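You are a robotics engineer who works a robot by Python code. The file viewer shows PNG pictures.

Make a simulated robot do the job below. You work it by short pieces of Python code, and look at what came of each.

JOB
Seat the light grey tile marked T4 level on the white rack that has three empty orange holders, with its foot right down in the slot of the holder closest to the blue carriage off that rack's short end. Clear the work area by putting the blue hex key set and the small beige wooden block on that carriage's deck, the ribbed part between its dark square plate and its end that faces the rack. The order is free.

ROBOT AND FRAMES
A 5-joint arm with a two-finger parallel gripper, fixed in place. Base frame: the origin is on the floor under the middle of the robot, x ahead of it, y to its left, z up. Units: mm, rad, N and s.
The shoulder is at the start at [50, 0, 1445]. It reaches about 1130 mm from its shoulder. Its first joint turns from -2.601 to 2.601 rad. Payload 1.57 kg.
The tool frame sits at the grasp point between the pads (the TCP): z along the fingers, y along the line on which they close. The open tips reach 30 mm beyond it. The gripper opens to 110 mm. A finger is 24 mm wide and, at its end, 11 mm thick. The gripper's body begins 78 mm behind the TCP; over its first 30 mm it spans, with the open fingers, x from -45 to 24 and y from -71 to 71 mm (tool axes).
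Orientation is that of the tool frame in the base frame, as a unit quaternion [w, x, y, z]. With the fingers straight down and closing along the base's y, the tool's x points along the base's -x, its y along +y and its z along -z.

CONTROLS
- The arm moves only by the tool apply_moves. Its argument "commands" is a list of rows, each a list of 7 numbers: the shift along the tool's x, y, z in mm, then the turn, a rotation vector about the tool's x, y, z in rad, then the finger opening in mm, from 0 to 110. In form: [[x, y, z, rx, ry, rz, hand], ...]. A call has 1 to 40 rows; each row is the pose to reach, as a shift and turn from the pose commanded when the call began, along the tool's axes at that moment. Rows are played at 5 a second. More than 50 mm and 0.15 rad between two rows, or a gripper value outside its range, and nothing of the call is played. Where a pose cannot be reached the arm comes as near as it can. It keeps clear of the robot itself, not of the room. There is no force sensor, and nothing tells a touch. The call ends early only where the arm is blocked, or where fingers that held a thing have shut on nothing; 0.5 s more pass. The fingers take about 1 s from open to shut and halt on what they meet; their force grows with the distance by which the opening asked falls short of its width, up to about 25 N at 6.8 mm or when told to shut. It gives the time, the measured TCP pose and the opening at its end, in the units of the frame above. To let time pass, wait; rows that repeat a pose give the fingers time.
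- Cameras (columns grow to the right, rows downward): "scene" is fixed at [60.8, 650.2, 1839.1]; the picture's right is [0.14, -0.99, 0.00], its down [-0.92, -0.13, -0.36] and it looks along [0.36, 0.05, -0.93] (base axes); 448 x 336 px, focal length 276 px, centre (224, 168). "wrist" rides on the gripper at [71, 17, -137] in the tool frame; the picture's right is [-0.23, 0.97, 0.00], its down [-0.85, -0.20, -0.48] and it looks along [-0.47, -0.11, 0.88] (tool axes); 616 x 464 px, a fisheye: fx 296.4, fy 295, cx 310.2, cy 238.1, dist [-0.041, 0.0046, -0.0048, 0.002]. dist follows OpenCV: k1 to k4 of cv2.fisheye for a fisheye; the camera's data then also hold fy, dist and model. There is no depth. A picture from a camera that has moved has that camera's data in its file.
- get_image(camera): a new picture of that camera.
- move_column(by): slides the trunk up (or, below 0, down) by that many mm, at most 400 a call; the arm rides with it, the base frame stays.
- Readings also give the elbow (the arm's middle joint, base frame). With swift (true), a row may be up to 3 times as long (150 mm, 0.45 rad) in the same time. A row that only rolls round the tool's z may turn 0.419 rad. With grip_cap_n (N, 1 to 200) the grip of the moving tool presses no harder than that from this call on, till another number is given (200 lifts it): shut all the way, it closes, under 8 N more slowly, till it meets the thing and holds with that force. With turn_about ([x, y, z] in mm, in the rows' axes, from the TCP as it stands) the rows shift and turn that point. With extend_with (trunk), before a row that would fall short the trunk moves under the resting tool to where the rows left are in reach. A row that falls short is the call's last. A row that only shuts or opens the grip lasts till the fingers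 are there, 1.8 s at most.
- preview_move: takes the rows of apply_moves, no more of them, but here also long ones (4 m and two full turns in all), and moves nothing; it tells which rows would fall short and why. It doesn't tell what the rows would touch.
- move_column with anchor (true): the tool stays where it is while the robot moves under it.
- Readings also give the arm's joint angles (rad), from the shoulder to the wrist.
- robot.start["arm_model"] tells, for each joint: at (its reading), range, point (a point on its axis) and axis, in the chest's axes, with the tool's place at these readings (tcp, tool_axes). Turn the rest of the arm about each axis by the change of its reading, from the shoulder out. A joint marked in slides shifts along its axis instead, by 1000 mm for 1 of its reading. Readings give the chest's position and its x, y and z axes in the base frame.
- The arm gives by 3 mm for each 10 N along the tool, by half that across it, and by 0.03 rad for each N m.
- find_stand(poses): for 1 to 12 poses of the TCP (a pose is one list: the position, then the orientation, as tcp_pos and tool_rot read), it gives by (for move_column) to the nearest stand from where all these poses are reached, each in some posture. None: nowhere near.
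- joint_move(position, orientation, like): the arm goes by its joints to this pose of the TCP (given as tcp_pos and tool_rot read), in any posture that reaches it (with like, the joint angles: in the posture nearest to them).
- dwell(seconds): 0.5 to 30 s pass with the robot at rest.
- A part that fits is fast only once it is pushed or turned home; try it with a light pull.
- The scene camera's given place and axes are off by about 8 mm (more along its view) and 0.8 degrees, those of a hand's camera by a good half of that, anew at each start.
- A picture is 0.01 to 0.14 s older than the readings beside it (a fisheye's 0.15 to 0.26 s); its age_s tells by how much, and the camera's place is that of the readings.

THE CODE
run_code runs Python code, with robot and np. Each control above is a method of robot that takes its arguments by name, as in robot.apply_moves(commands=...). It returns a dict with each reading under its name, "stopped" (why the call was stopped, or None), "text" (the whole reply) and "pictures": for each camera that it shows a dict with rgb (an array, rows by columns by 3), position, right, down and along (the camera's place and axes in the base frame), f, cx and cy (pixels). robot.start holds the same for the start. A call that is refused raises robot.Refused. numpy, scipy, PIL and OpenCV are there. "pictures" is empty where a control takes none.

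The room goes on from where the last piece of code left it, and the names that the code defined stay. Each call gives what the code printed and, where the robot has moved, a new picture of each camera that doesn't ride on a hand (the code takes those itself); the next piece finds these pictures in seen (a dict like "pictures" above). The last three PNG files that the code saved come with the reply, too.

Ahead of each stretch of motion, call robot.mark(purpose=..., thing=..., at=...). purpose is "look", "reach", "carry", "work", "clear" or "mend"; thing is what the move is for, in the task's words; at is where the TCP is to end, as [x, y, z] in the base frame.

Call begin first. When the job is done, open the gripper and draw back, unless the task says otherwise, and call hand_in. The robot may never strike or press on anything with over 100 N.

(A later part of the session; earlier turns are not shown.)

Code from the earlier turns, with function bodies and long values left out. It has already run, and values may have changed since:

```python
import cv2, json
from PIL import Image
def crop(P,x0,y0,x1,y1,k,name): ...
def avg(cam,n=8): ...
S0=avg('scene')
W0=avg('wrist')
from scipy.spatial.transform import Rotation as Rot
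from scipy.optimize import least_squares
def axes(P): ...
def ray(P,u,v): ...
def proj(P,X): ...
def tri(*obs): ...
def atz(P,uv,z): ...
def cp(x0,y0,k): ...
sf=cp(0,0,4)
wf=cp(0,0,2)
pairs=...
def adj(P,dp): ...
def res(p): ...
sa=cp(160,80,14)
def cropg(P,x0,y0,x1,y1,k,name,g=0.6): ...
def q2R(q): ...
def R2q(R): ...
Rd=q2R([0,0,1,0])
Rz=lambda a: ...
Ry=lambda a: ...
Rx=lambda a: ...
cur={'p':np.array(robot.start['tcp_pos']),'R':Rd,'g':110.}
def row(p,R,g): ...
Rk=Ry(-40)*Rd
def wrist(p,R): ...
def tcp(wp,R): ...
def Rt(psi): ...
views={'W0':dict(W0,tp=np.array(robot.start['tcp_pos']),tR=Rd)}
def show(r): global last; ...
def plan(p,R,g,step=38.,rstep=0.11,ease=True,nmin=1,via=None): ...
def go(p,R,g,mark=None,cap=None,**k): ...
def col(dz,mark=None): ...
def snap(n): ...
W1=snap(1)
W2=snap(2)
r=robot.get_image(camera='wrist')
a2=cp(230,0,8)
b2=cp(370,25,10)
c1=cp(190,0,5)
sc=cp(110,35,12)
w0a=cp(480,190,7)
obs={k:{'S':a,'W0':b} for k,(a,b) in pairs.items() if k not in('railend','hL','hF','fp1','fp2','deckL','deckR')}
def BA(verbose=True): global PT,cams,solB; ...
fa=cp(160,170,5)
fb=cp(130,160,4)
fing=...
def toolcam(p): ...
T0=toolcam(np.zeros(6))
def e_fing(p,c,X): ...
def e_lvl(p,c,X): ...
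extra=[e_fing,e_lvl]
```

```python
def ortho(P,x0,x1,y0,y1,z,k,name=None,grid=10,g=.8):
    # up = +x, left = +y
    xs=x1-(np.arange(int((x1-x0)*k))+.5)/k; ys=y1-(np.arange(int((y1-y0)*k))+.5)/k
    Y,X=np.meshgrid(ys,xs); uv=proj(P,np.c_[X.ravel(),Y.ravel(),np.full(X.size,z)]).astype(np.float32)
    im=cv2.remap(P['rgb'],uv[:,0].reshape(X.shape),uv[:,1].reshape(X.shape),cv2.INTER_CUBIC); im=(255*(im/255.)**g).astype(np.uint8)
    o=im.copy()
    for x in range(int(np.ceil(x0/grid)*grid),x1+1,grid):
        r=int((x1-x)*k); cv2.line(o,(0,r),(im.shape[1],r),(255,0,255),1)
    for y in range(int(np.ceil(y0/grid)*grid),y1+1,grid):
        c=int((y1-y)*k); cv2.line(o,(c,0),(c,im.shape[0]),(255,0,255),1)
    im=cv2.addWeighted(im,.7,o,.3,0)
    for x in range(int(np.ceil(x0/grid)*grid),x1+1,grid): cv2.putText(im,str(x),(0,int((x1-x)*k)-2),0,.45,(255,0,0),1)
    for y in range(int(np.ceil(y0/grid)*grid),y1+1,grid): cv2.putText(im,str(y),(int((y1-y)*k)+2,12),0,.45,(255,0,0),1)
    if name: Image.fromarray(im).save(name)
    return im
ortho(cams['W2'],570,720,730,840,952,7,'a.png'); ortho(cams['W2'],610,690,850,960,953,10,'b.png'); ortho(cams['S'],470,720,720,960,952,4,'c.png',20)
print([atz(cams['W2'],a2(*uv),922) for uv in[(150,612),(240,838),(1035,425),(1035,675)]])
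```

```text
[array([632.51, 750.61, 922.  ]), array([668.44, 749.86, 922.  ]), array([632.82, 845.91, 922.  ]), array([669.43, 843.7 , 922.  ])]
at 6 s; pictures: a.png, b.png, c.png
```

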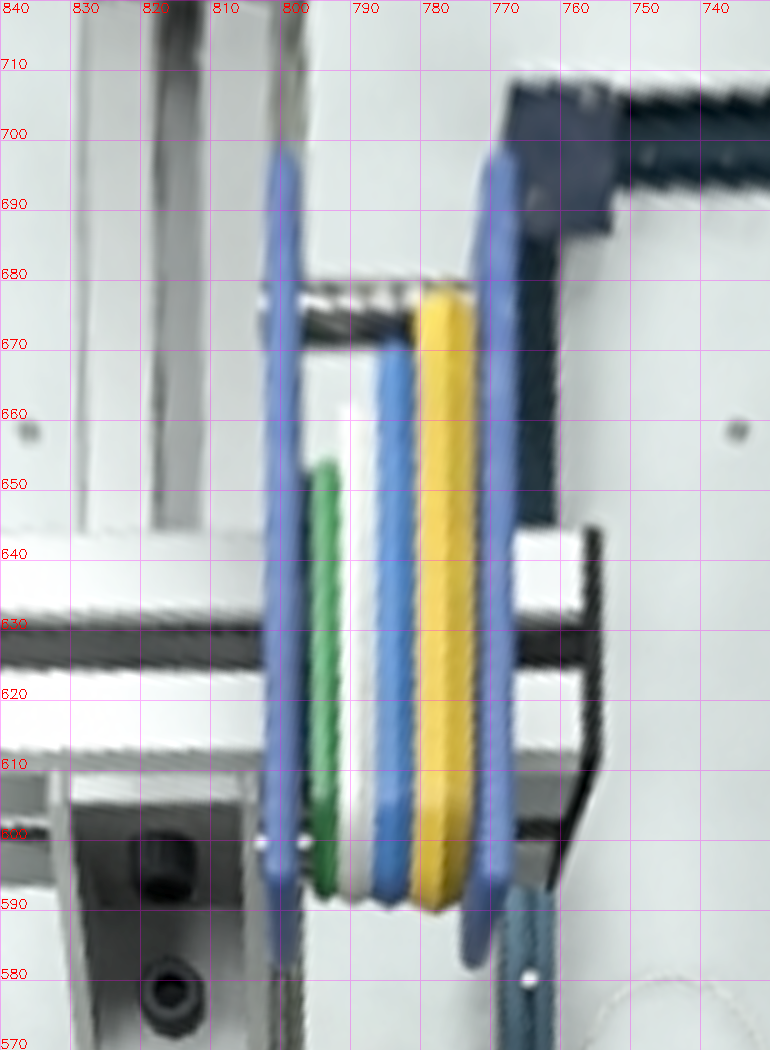

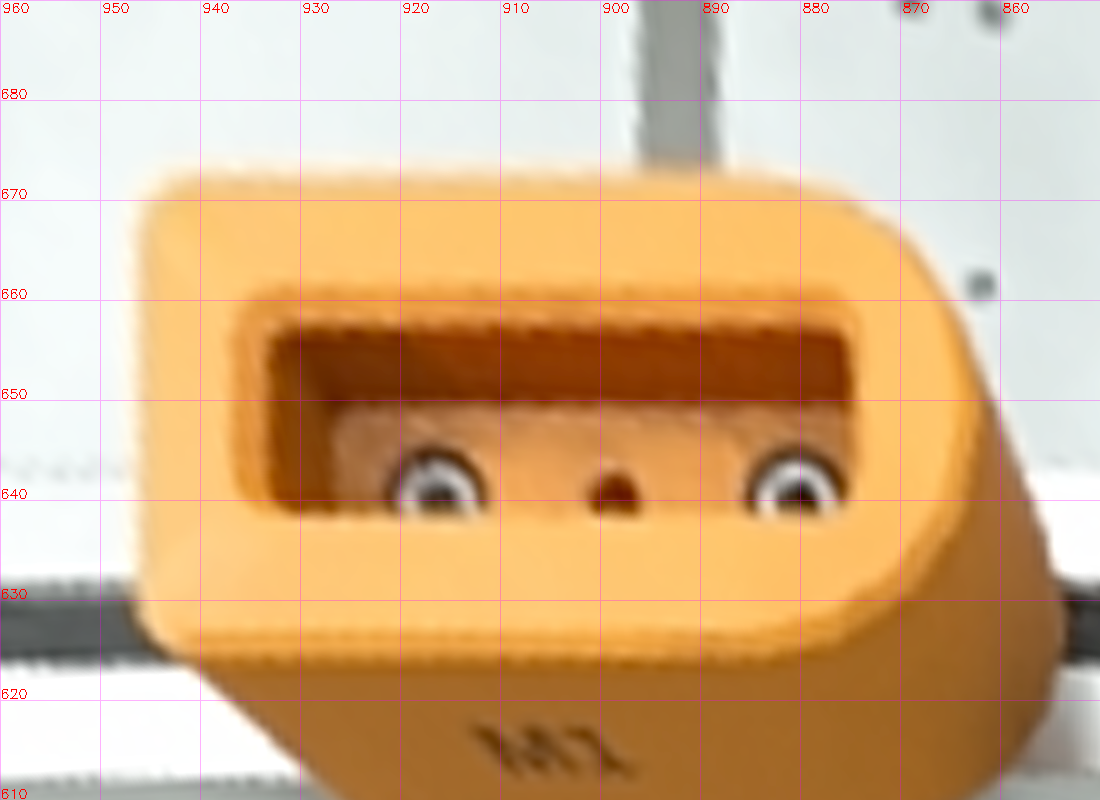

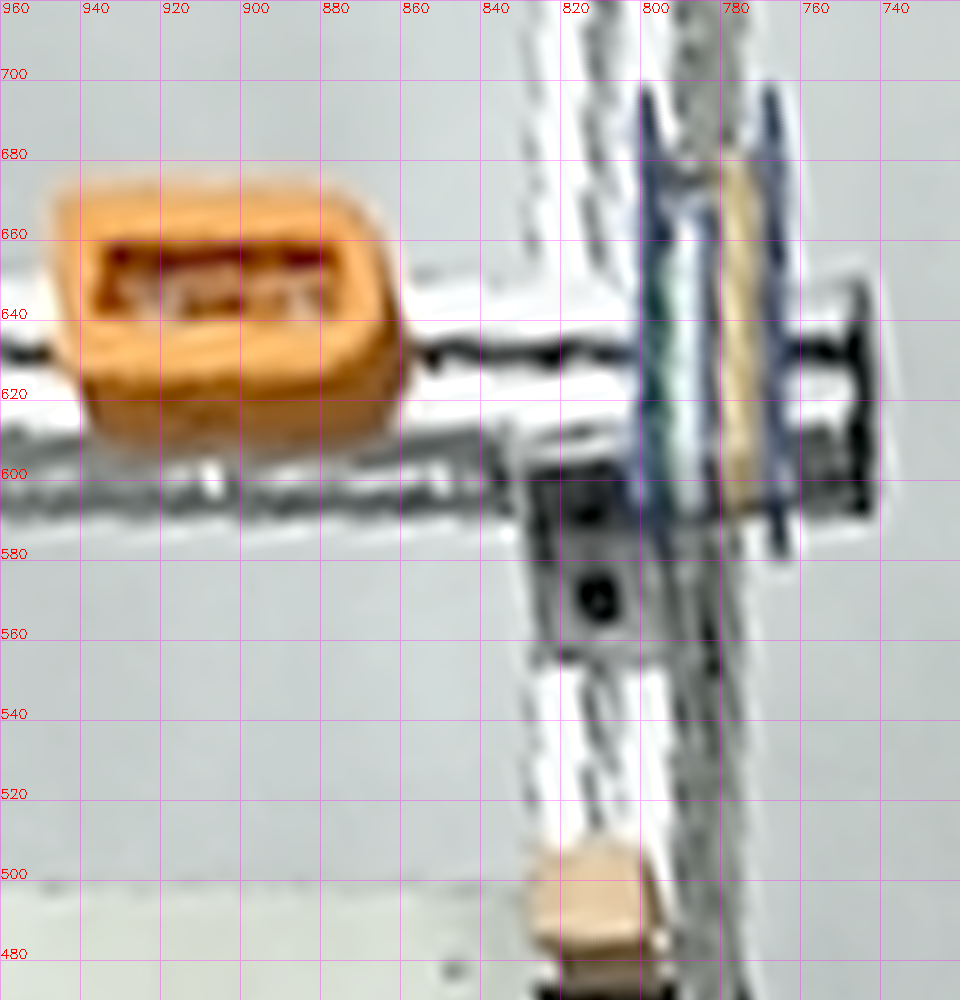

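```python
robot.mark(purpose='reach',thing='blue hex key set',at=[638,784,958])
go([638,784,0],Rk,62,nmin=2)
col(-115)
W3=snap(3)
```

```text
None t 7.1 tcp [636.0, 785.5, 1073.5] [0.342, -0.001, 0.94, -0.001] g 62.0 q [-1.066, 0.0, 0.0, 0.377, -0.634, -1.257, 1.169] chest [-0.2, 0.1, 1255.3]
 cmd [ 638.    784.   1073.18] 2
None t 8.8 tcp [635.5, 784.9, 959.7] [0.345, -0.002, 0.939, 0.001] g 61.3 q [-1.068, 0.0, 0.0, 0.377, -0.639, -1.253, 1.171] chest [-0.8, -0.7, 1142.0]
 cmd [638.   784.   958.18]
at 9 s; pictures: scene, w.png
```

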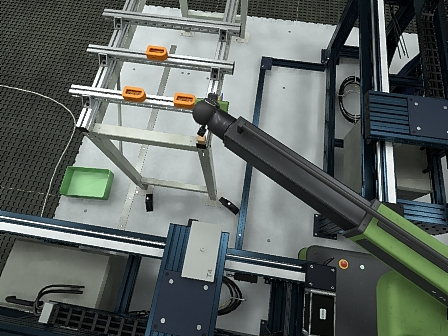

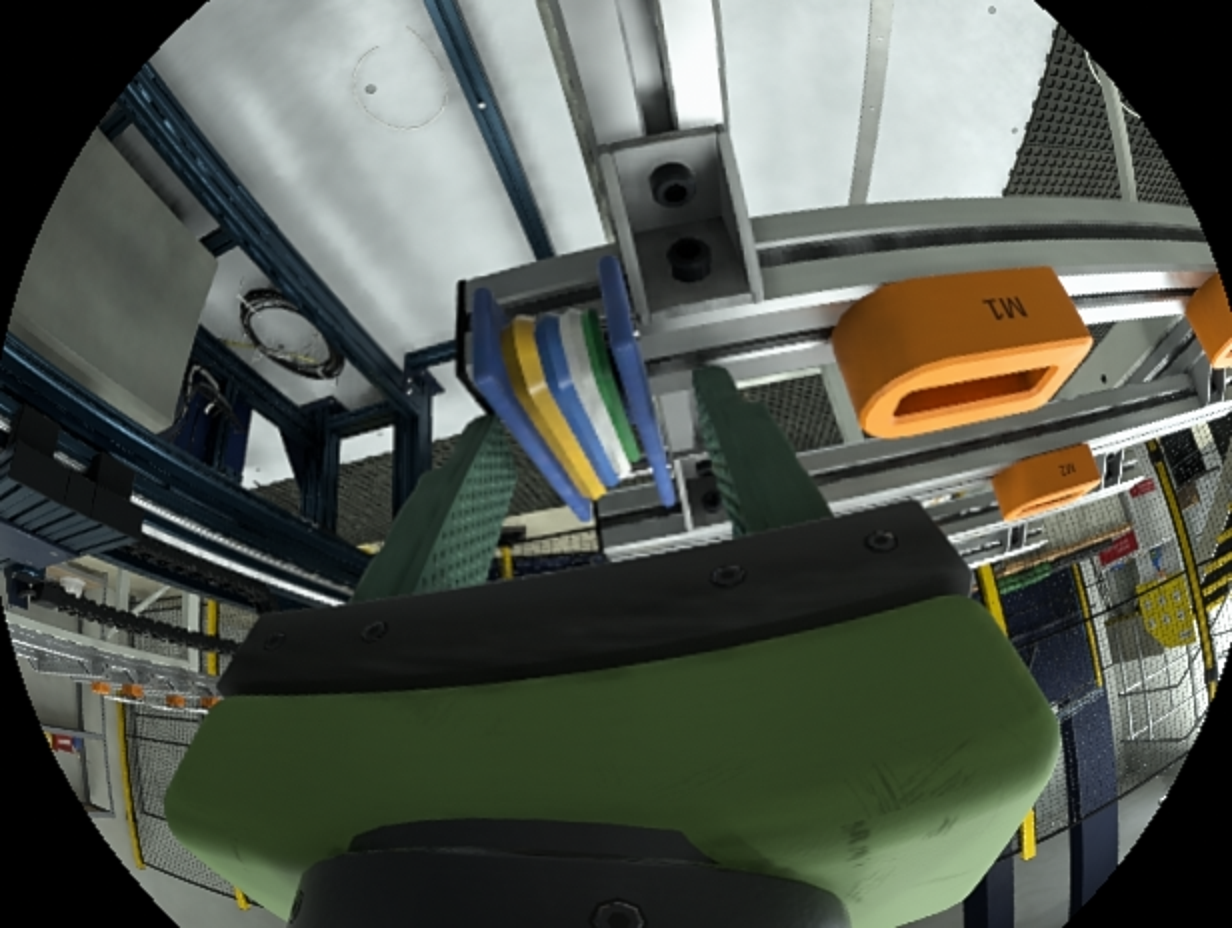

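```python
cropg(W3,215,55,395,275,6,'a.png',.7); cropg(W3,405,120,565,270,8,'b.png',.8)
obs['floor2']['W3']=wf(370.5,89);obs['wdot']['W3']=wf(481.5,105);obs['M1']['W3']=wf(1006,308);obs['M2']['W3']=wf(1067,470);obs['br1']['W3']=wf(676,194)
BA(False); print({k:PT[k] for k in('M1','br1','hs0','hs1','barend','kA')}, solB.x[30:36]*[1,1,1,1e3,1e3,1e3])
```

```text
cost 27.43836958341131 scene [ -4.84   3.4    7.31  -0.47  -9.65 -11.8 ] mount [ 5.59  2.88 -3.46 11.16  3.98 -4.51] sd [0.5  0.73 0.86 2.72 2.28 2.4 ]
{'M1': array([623.53, 913.27, 938.75]), 'br1': array([602.99, 821.18, 897.26]), 'hs0': array([647.52, 904.29, 942.92]), 'hs1': array([648.02, 885.56, 941.85]), 'barend': array([668.14, 747.59, 922.41]), 'kA': array([697.59, 768.37, 952.37])} [-0.26  0.11  0.17  3.34 -2.04 -1.42]
at 9 s; pictures: a.png, b.png
```

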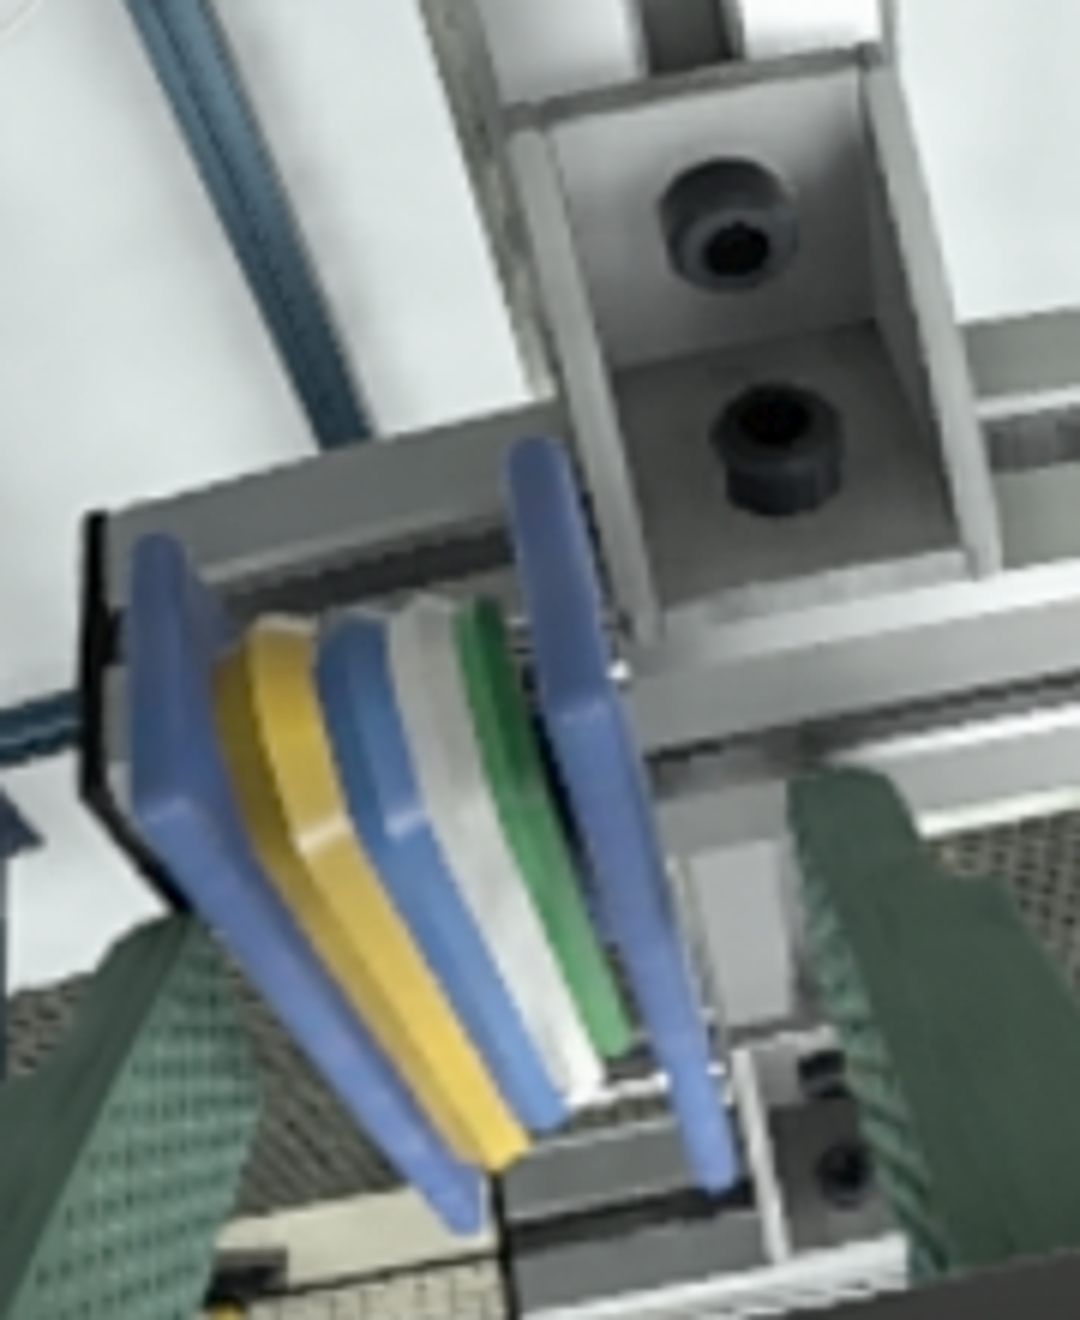

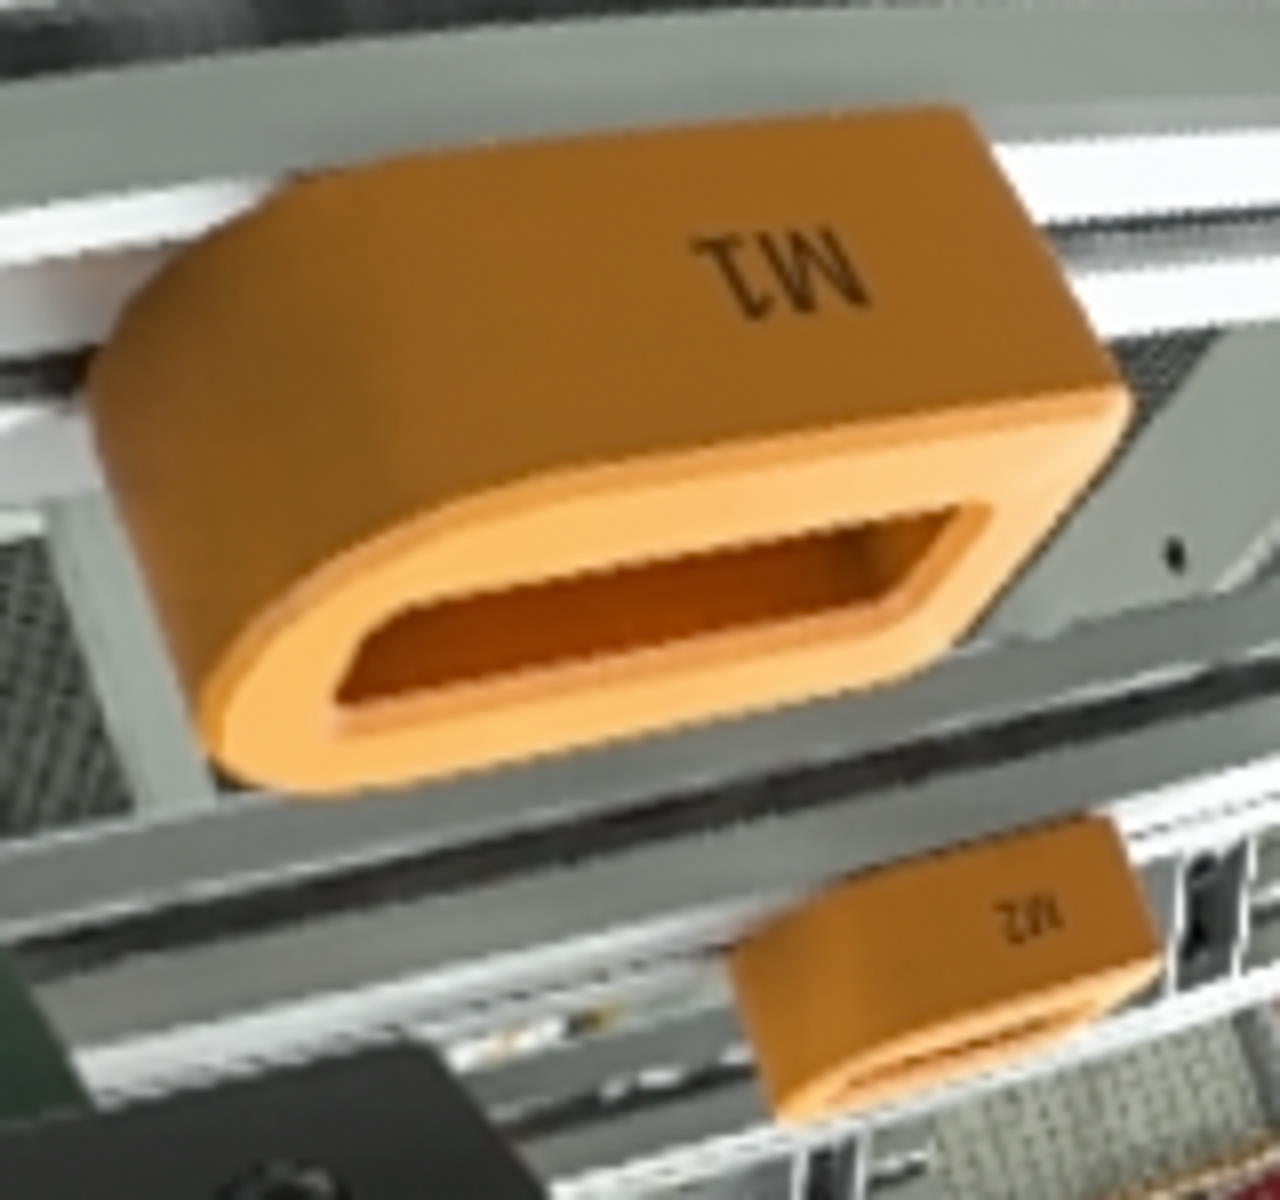

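```python
def grip(g,mark=None,cap=None):
    if mark: robot.mark(purpose=mark[0],thing=mark[1],at=[float(v) for v in cur['p']])
    r=robot.apply_moves(commands=[[0,0,0,0,0,0,g]],**({'grip_cap_n':cap} if cap else {})); cur['g']=g; show(r); return r
r=grip(0)
if 28<r['grip_width']<40:
    col(35,mark=('carry','blue hex key set'))
W4=snap(4)
a3=cp(215,55,6); b3=cp(405,120,8)
obs['kA']['W3']=a3(466,1233);obs['kB']['W3']=a3(718,1192);obs['kY']['W3']=a3(497,1168);obs['kG']['W3']=a3(612,1055)
obs['M1']['W3']=b3(785,273);obs['M2']['W3']=b3(1030,918);obs['br1']['W3']=a3(736,250)
obs['kN1']=dict(W2=a2(217,298),W3=a3(157,533));obs['kN2']=dict(W2=a2(542,220),W3=a3(533,437));obs['kN3']=dict(W2=a2(222,428),W3=a3(162,810));obs['kN4']=dict(W2=a2(577,342),W3=a3(585,710))
obs['brc']=dict(W2=a2(930,374),W3=a3(965,550))
BA(False); print({k:PT[k] for k in PT if k[0] in 'kMh'})
```

```text
None t 9.9 tcp [633.0, 785.6, 958.7] [0.345, -0.002, 0.938, 0.002] g 35.5 q [-1.068, 0.0, 0.0, 0.377, -0.639, -1.251, 1.171] chest [-0.8, -1.9, 1139.0]
None t 10.9 tcp [635.9, 784.9, 993.8] [0.342, -0.001, 0.94, 0.001] g 35.5 q [-1.066, 0.0, 0.0, 0.375, -0.632, -1.253, 1.168] chest [-0.2, -0.1, 1176.3]
 cmd [638.   784.   993.18]
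cost 30.004238160610953 scene [ -4.96   3.06   7.34  -0.85  -9.54 -11.96] mount [ 5.63  2.92 -3.5  11.43  3.8  -4.65] sd [0.49 0.71 0.85 2.58 2.28 2.38]
{'hs1': array([647.37, 885.2 , 942.71]), 'hs0': array([646.9 , 903.9 , 943.72]), 'M1': array([623.54, 913.29, 938.76]), 'M2': array([ 835.33, 1076.77,  939.13]), 'kA': array([697.92, 768.18, 951.89]), 'kB': array([697.86, 799.57, 952.64]), 'kY': array([678.99, 776.11, 951.27]), 'kG': array([654.51, 793.37, 951.14]), 'kBl': array([668.23, 783.44, 954.32]), 'kN1': array([594.26, 769.2 , 924.56]), 'kN2': array([594.64, 800.34, 924.08]), 'kN3': array([594.73, 769.18, 951.43]), 'kN4': array([595.11, 800.42, 950.99])}
at 11 s; pictures: scene, w.png
```

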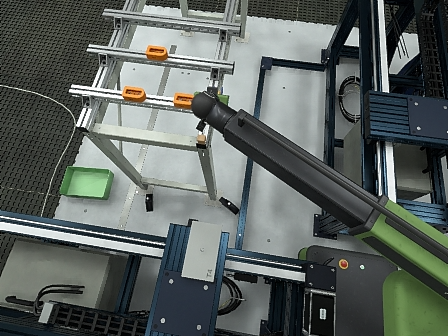

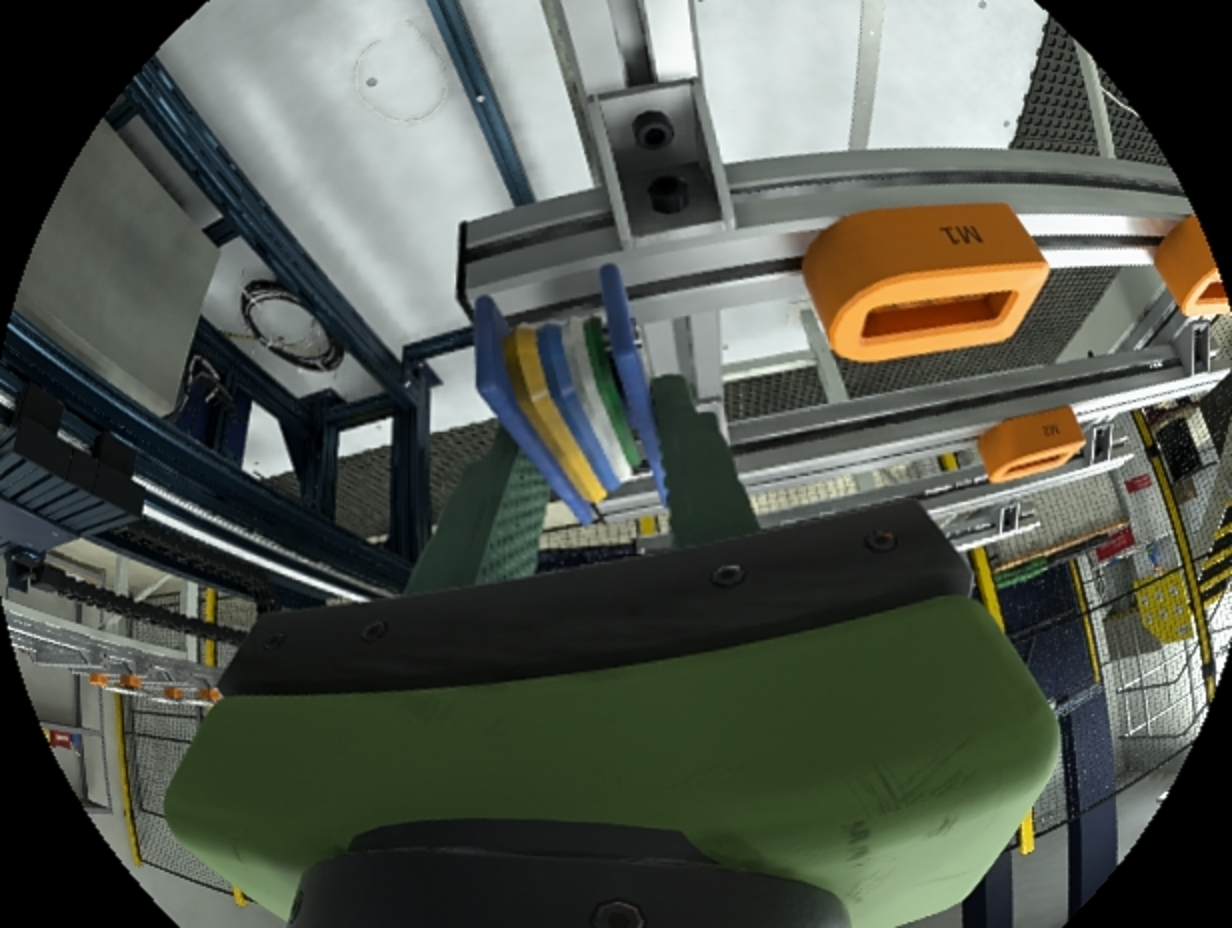

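```python
i1=ortho(cams['W0'],0,240,650,910,795,4,'a.png',20,.6); i2=ortho(cams['S'],0,240,650,910,795,4,'b.png',20,.6)
print(tri((cams['S'],pairs['deckL'][0]),(cams['W0'],pairs['deckL'][1])))
```

```text
(array([205.1 , 889.59, 791.32]), [0.5, 0.5])
at 11 s; pictures: a.png, b.png
```

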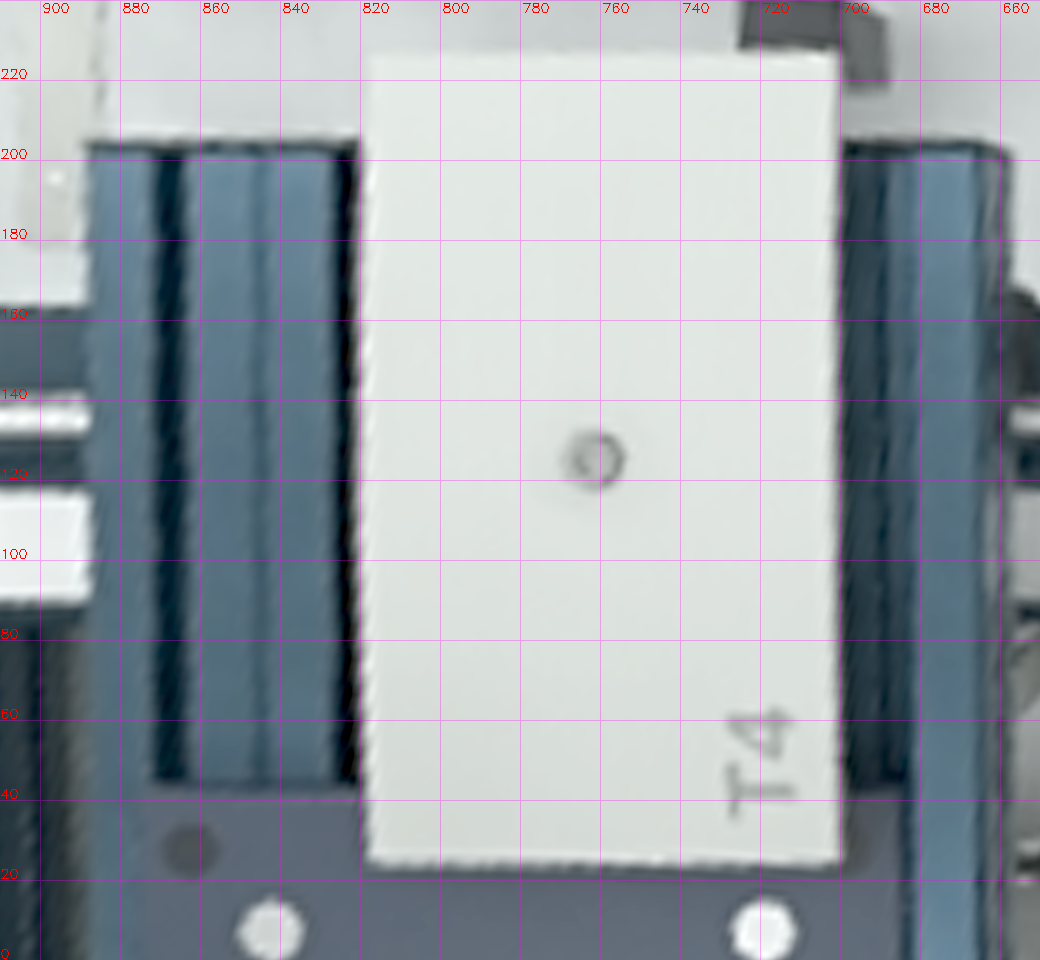

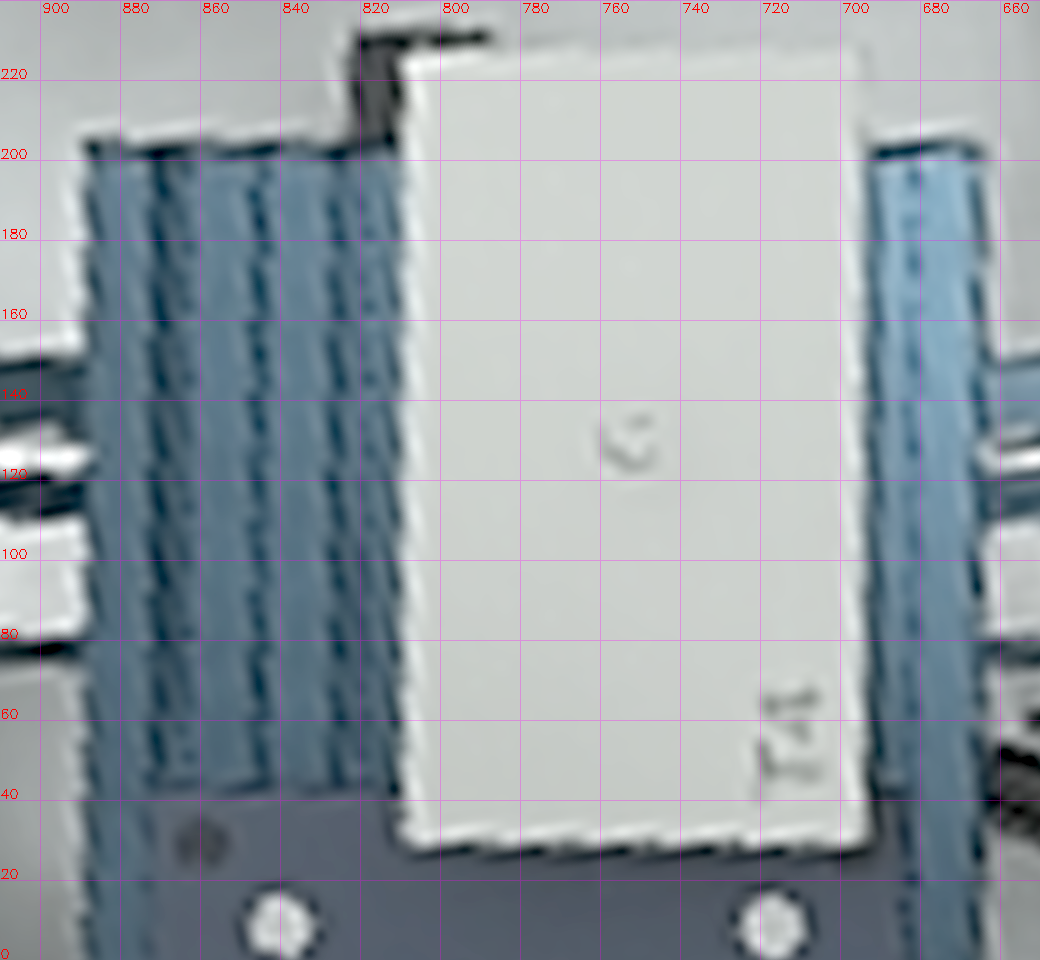

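```python
robot.mark(purpose='carry',thing='blue hex key set',at=[112,862,830])
go([112,862,0],Rk,0)
W5=snap(5); Image.fromarray(W5['rgb']).resize((1232,928),Image.BICUBIC).save('a.png')
col(-125)
W6=snap(6)
```

```text
NOT MOVED would fall short: row 18 (row 18: the arm would meet the robot's body; short by 5.0 mm and 0.0 rad; no clear posture reaches the last pose from here; with extend_with the robot looks for a place from which the rows are in reach)
the arm was blocked; the commanded pose is now the measured one t 12.2 tcp [634.5, 783.7, 960.0] [0.355, -0.006, 0.935, 0.002] g 35.6 q [-1.07, 0.0, 0.0, 0.375, -0.654, -1.243, 1.171] chest [-1.9, -2.6, 1134.8]
 cmd [638.   784.   868.18]
at 12 s; pictures: scene, a.png, w.png
```

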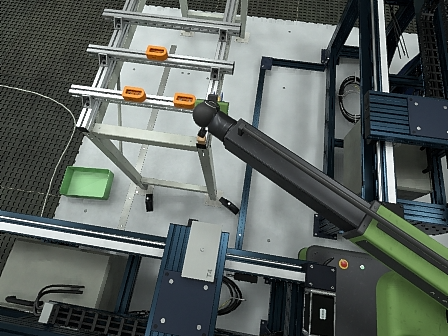

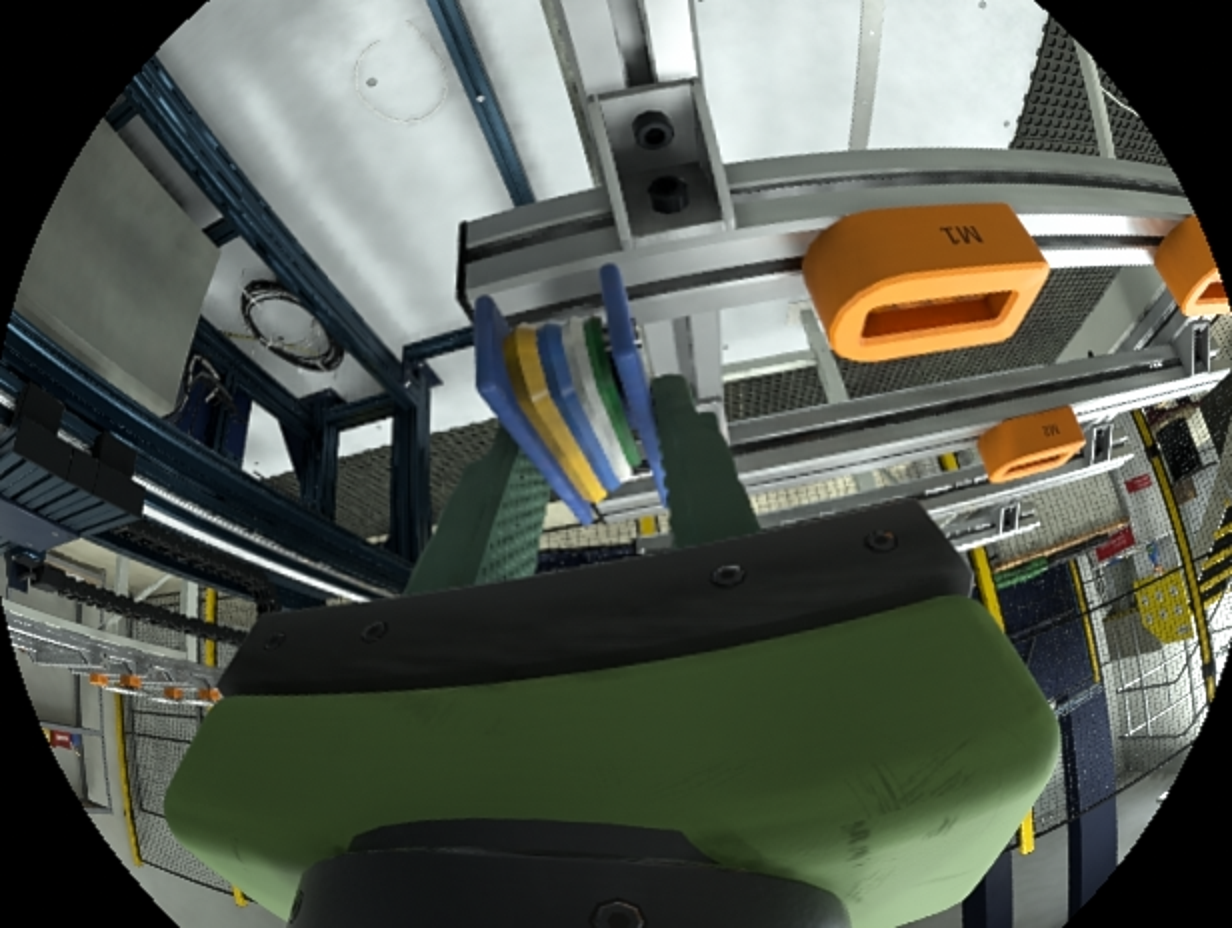

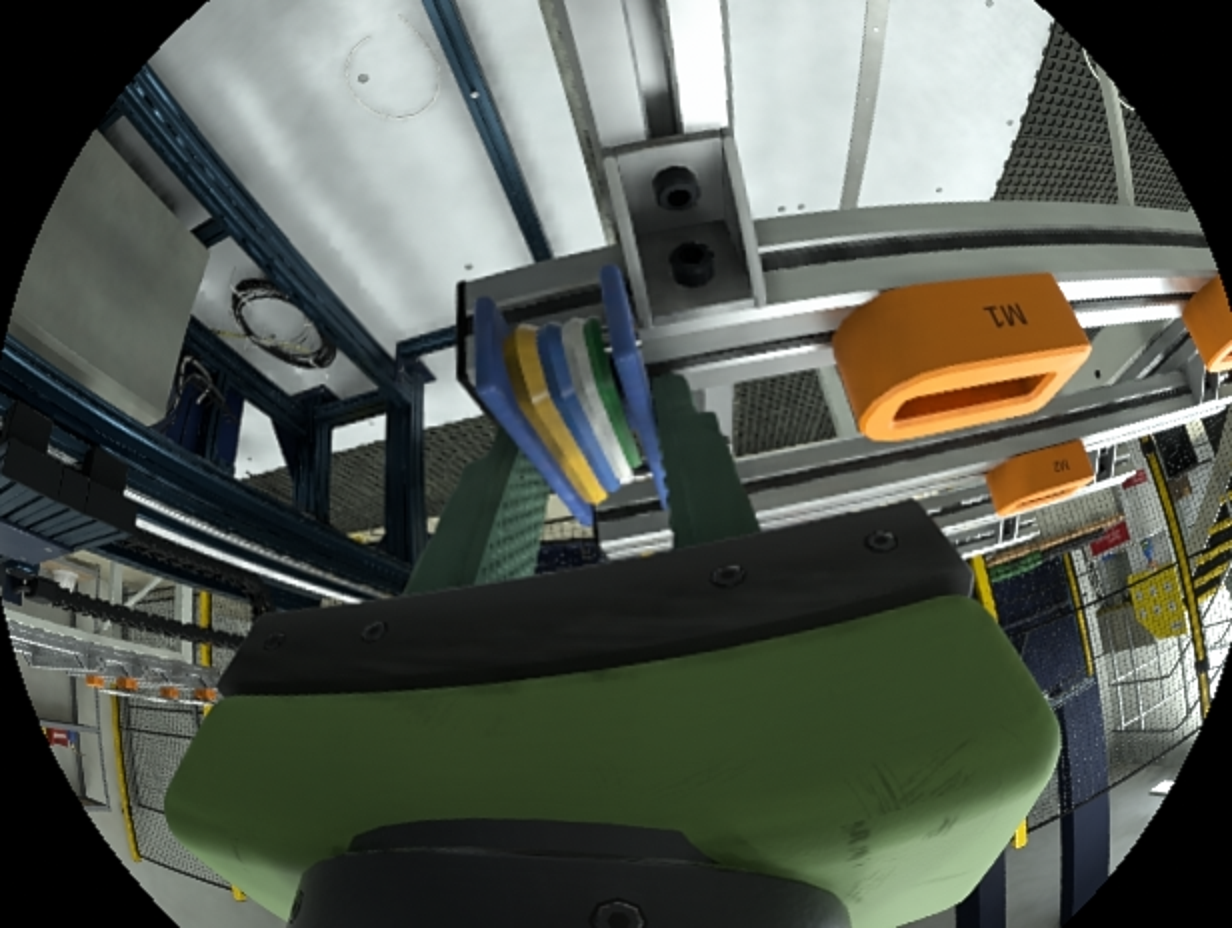

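```python
def sync(): cur.update(p=np.array(last['tcp_pos']),R=q2R(last['tool_rot']))
def chk(r):
    if r['stopped']: sync(); raise RuntimeError(r['stopped'])
    return r
def go(p,R,g,mark=None,cap=None,**k):
    rows,pe=plan(p,R,g,**k)
    pv=robot.preview_move(commands=rows)['text']
    if 'every row' not in pv: raise RuntimeError('NOT MOVED '+pv)
    if mark: robot.mark(purpose=mark[0],thing=mark[1],at=[float(v) for v in pe])
    r=robot.apply_moves(commands=rows,**({'grip_cap_n':cap} if cap else {})); cur.update(p=pe,R=R,g=g); show(r); print(' cmd',pe,len(rows)); chk(r)
    if np.linalg.norm(pe-r['tcp_pos'])>7: raise RuntimeError('off target '+r['text'])
    return r
def col(dz,mark=None):
    if mark: robot.mark(purpose=mark[0],thing=mark[1],at=[float(v) for v in cur['p']+[0,0,dz]])
    r=robot.move_column(by=float(dz)); cur['p']=cur['p']+[0,0,dz]; show(r); print(' cmd',cur['p']); return chk(r)
print(last['text'])
del views['W5'],views['W6']
sync()
col(38,mark=('mend','blue hex key set'))
for x in (118,125,130): print(x,robot.preview_move(commands=plan([x,862,0],Rk,0)[0])['text'])
```

```text
time_s: 12.2
tcp_pos: [634.5, 783.7, 960.0]
tool_rot: [0.355, -0.006, 0.935, 0.002]
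grip_width: 35.6
joint angles: [-1.07, 0.0, 0.0, 0.375, -0.654, -1.243, 1.171]
elbow: [431.4, 697.3, 1134.7]
trunk travel left (down, up): [-629.0, 341.0]
chest position: [-1.9, -2.6, 1134.8]
chest axes: [[1.0, 0.0, 0.0022], [0.0, 1.0, 0.0024], [-0.0022, -0.0024, 1.0]]
stopped: the arm was blocked; the commanded pose is now the measured one
None t 13.4 tcp [636.3, 788.2, 992.9] [0.351, -0.006, 0.937, 0.001] g 35.5 q [-1.07, 0.0, 0.0, 0.377, -0.651, -1.243, 1.169] chest [0.0, 0.8, 1173.1]
 cmd [634.5 783.7 998. ]
118 would fall short: row 13, 14, 15, 16, 17, 18 (row 13: the arm can't take that pose from this posture; short by 33.0 mm and 0.0 rad; no clear posture reaches the last pose from here; with extend_with the robot looks for a place from which the rows are in reach)
125 would fall short: row 13, 14, 15, 16, 17 (row 13: the arm can't take that pose from this posture; short by 33.0 mm and 0.0 rad; no clear posture reaches the last pose from here; with extend_with the robot looks for a place from which the rows are in reach)
130 would fall short: row 13, 14, 15, 16, 17 (row 13: the arm can't take that pose from this posture; short by 33.0 mm and 0.0 rad; no clear posture reaches the last pose from here; with extend_with the robot looks for a place from which the rows are in reach)
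at 13 s; pictures: scene
```

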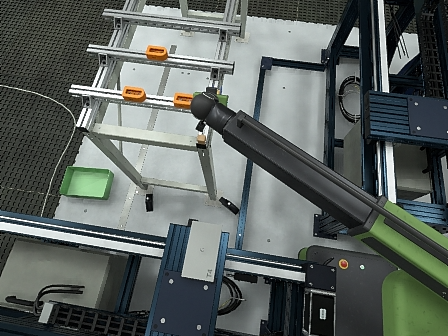

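```python
sync()
def probe():
    out=[]
    for d in np.arange(-8,8.1,1):
        out.append((d,'every row' in robot.preview_move(commands=[row(cur['p']+[0,0,d],cur['R'],cur['g'])])['text']))
    return [d for d,o in out if o]
print(probe(), wrist(cur['p'],cur['R']))
for x in (118,125,130): print(x,robot.preview_move(commands=plan([x,862,0],Rk,0)[0])['text'])
AM=robot.start['arm_model']
def FK(q,cz):
    p=np.array(AM['tcp']);R=Rot.from_matrix(np.array(AM['tool_axes']).T)
    for i in (6,5,4,3,0):
        d=q[i]-AM['at'][i];a=np.array(AM['axis'][i]);o=np.array(AM['point'][i])
        if AM['slides'][i]: p=p+a*d*1000
        else: r=Rot.from_rotvec(a/np.linalg.norm(a)*d);p=o+r.apply(p-o);R=r*R
    return p+[0,0,cz],R
p,R=FK(last['joint angles'],last['chest position'][2]);print(p,R2q(R),last['text'])
```

```text
[np.float64(-3.0), np.float64(-2.0), np.float64(-1.0), np.float64(0.0), np.float64(1.0), np.float64(2.0), np.float64(3.0)] [ 479.94  786.75 1172.33]
118 every row is in reach
125 every row is in reach
130 every row is in reach
[637.54 788.48 993.94] [0.3512369160281907, -0.005839182207072149, 0.9362671603237753, 0.0015288130731015777] time_s: 13.4
tcp_pos: [636.3, 788.2, 992.9]
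tool_rot: [0.351, -0.006, 0.937, 0.001]
grip_width: 35.5
joint angles: [-1.07, 0.0, 0.0, 0.377, -0.651, -1.243, 1.169]
elbow: [432.1, 695.0, 1170.8]
trunk travel left (down, up): [-667.0, 303.0]
chest position: [0.0, 0.8, 1173.1]
chest axes: [[1.0, 0.0, -0.0001], [0.0, 1.0, -0.0003], [0.0001, 0.0003, 1.0]]
at 13 s; pictures: scene
```

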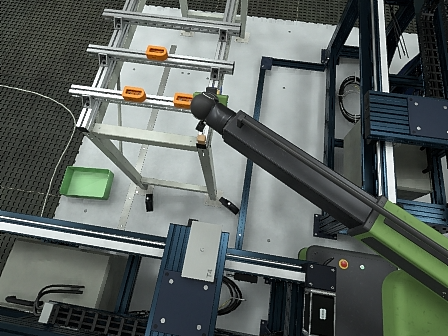

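```python
robot.mark(purpose='carry',thing='blue hex key set',at=[121,862,830])
go([121,862,0],Rk,0)
W5=snap(5)
```

```text
None t 17.6 tcp [121.7, 863.1, 990.8] [0.344, -0.003, 0.939, -0.001] g 35.5 q [-1.667, 0.0, 0.0, 0.347, -0.7, -1.632, 1.639] chest [-0.3, 0.7, 1173.2]
 cmd [121.   862.   990.01] 18
at 18 s; pictures: scene, w.png
```

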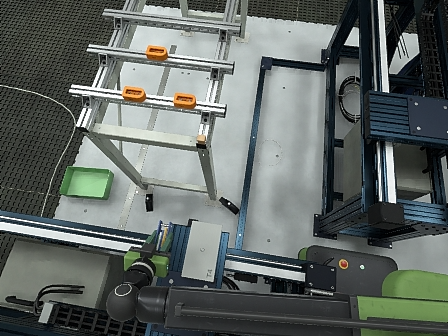

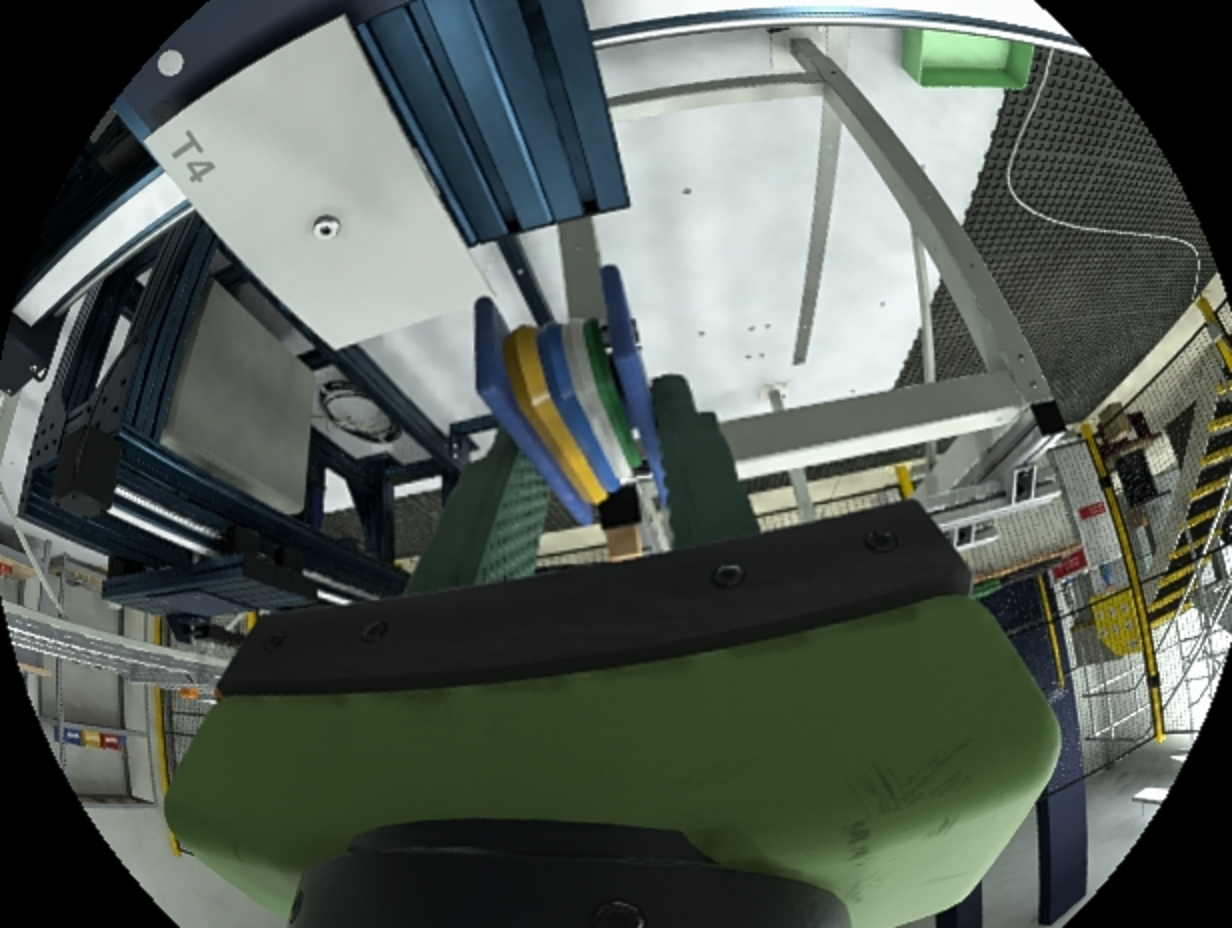

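```python
cropg(W5,55,0,325,185,5,'a.png',.8)
for k in PT:
    if k.startswith('floor') or k=='wdot': print(k,(proj(adj(W5,solB.x[6:12]),PT[k])[0]+.5)*2)
cropg(W5,330,80,460,200,8,'b.png',1.2)
```

```text
floor [317.94  64.3 ]
floor2 [434.57 254.88]
floor3 [958.93 -33.62]
floor4 [511.   376.25]
floor5 [701.91 334.72]
floor6 [751.64 330.1 ]
floor7 [767.51 327.33]
floor8 [882.49 305.2 ]
floor9 [558.58 450.45]
wdot [520.33 273.17]
at 18 s; pictures: a.png, b.png
```

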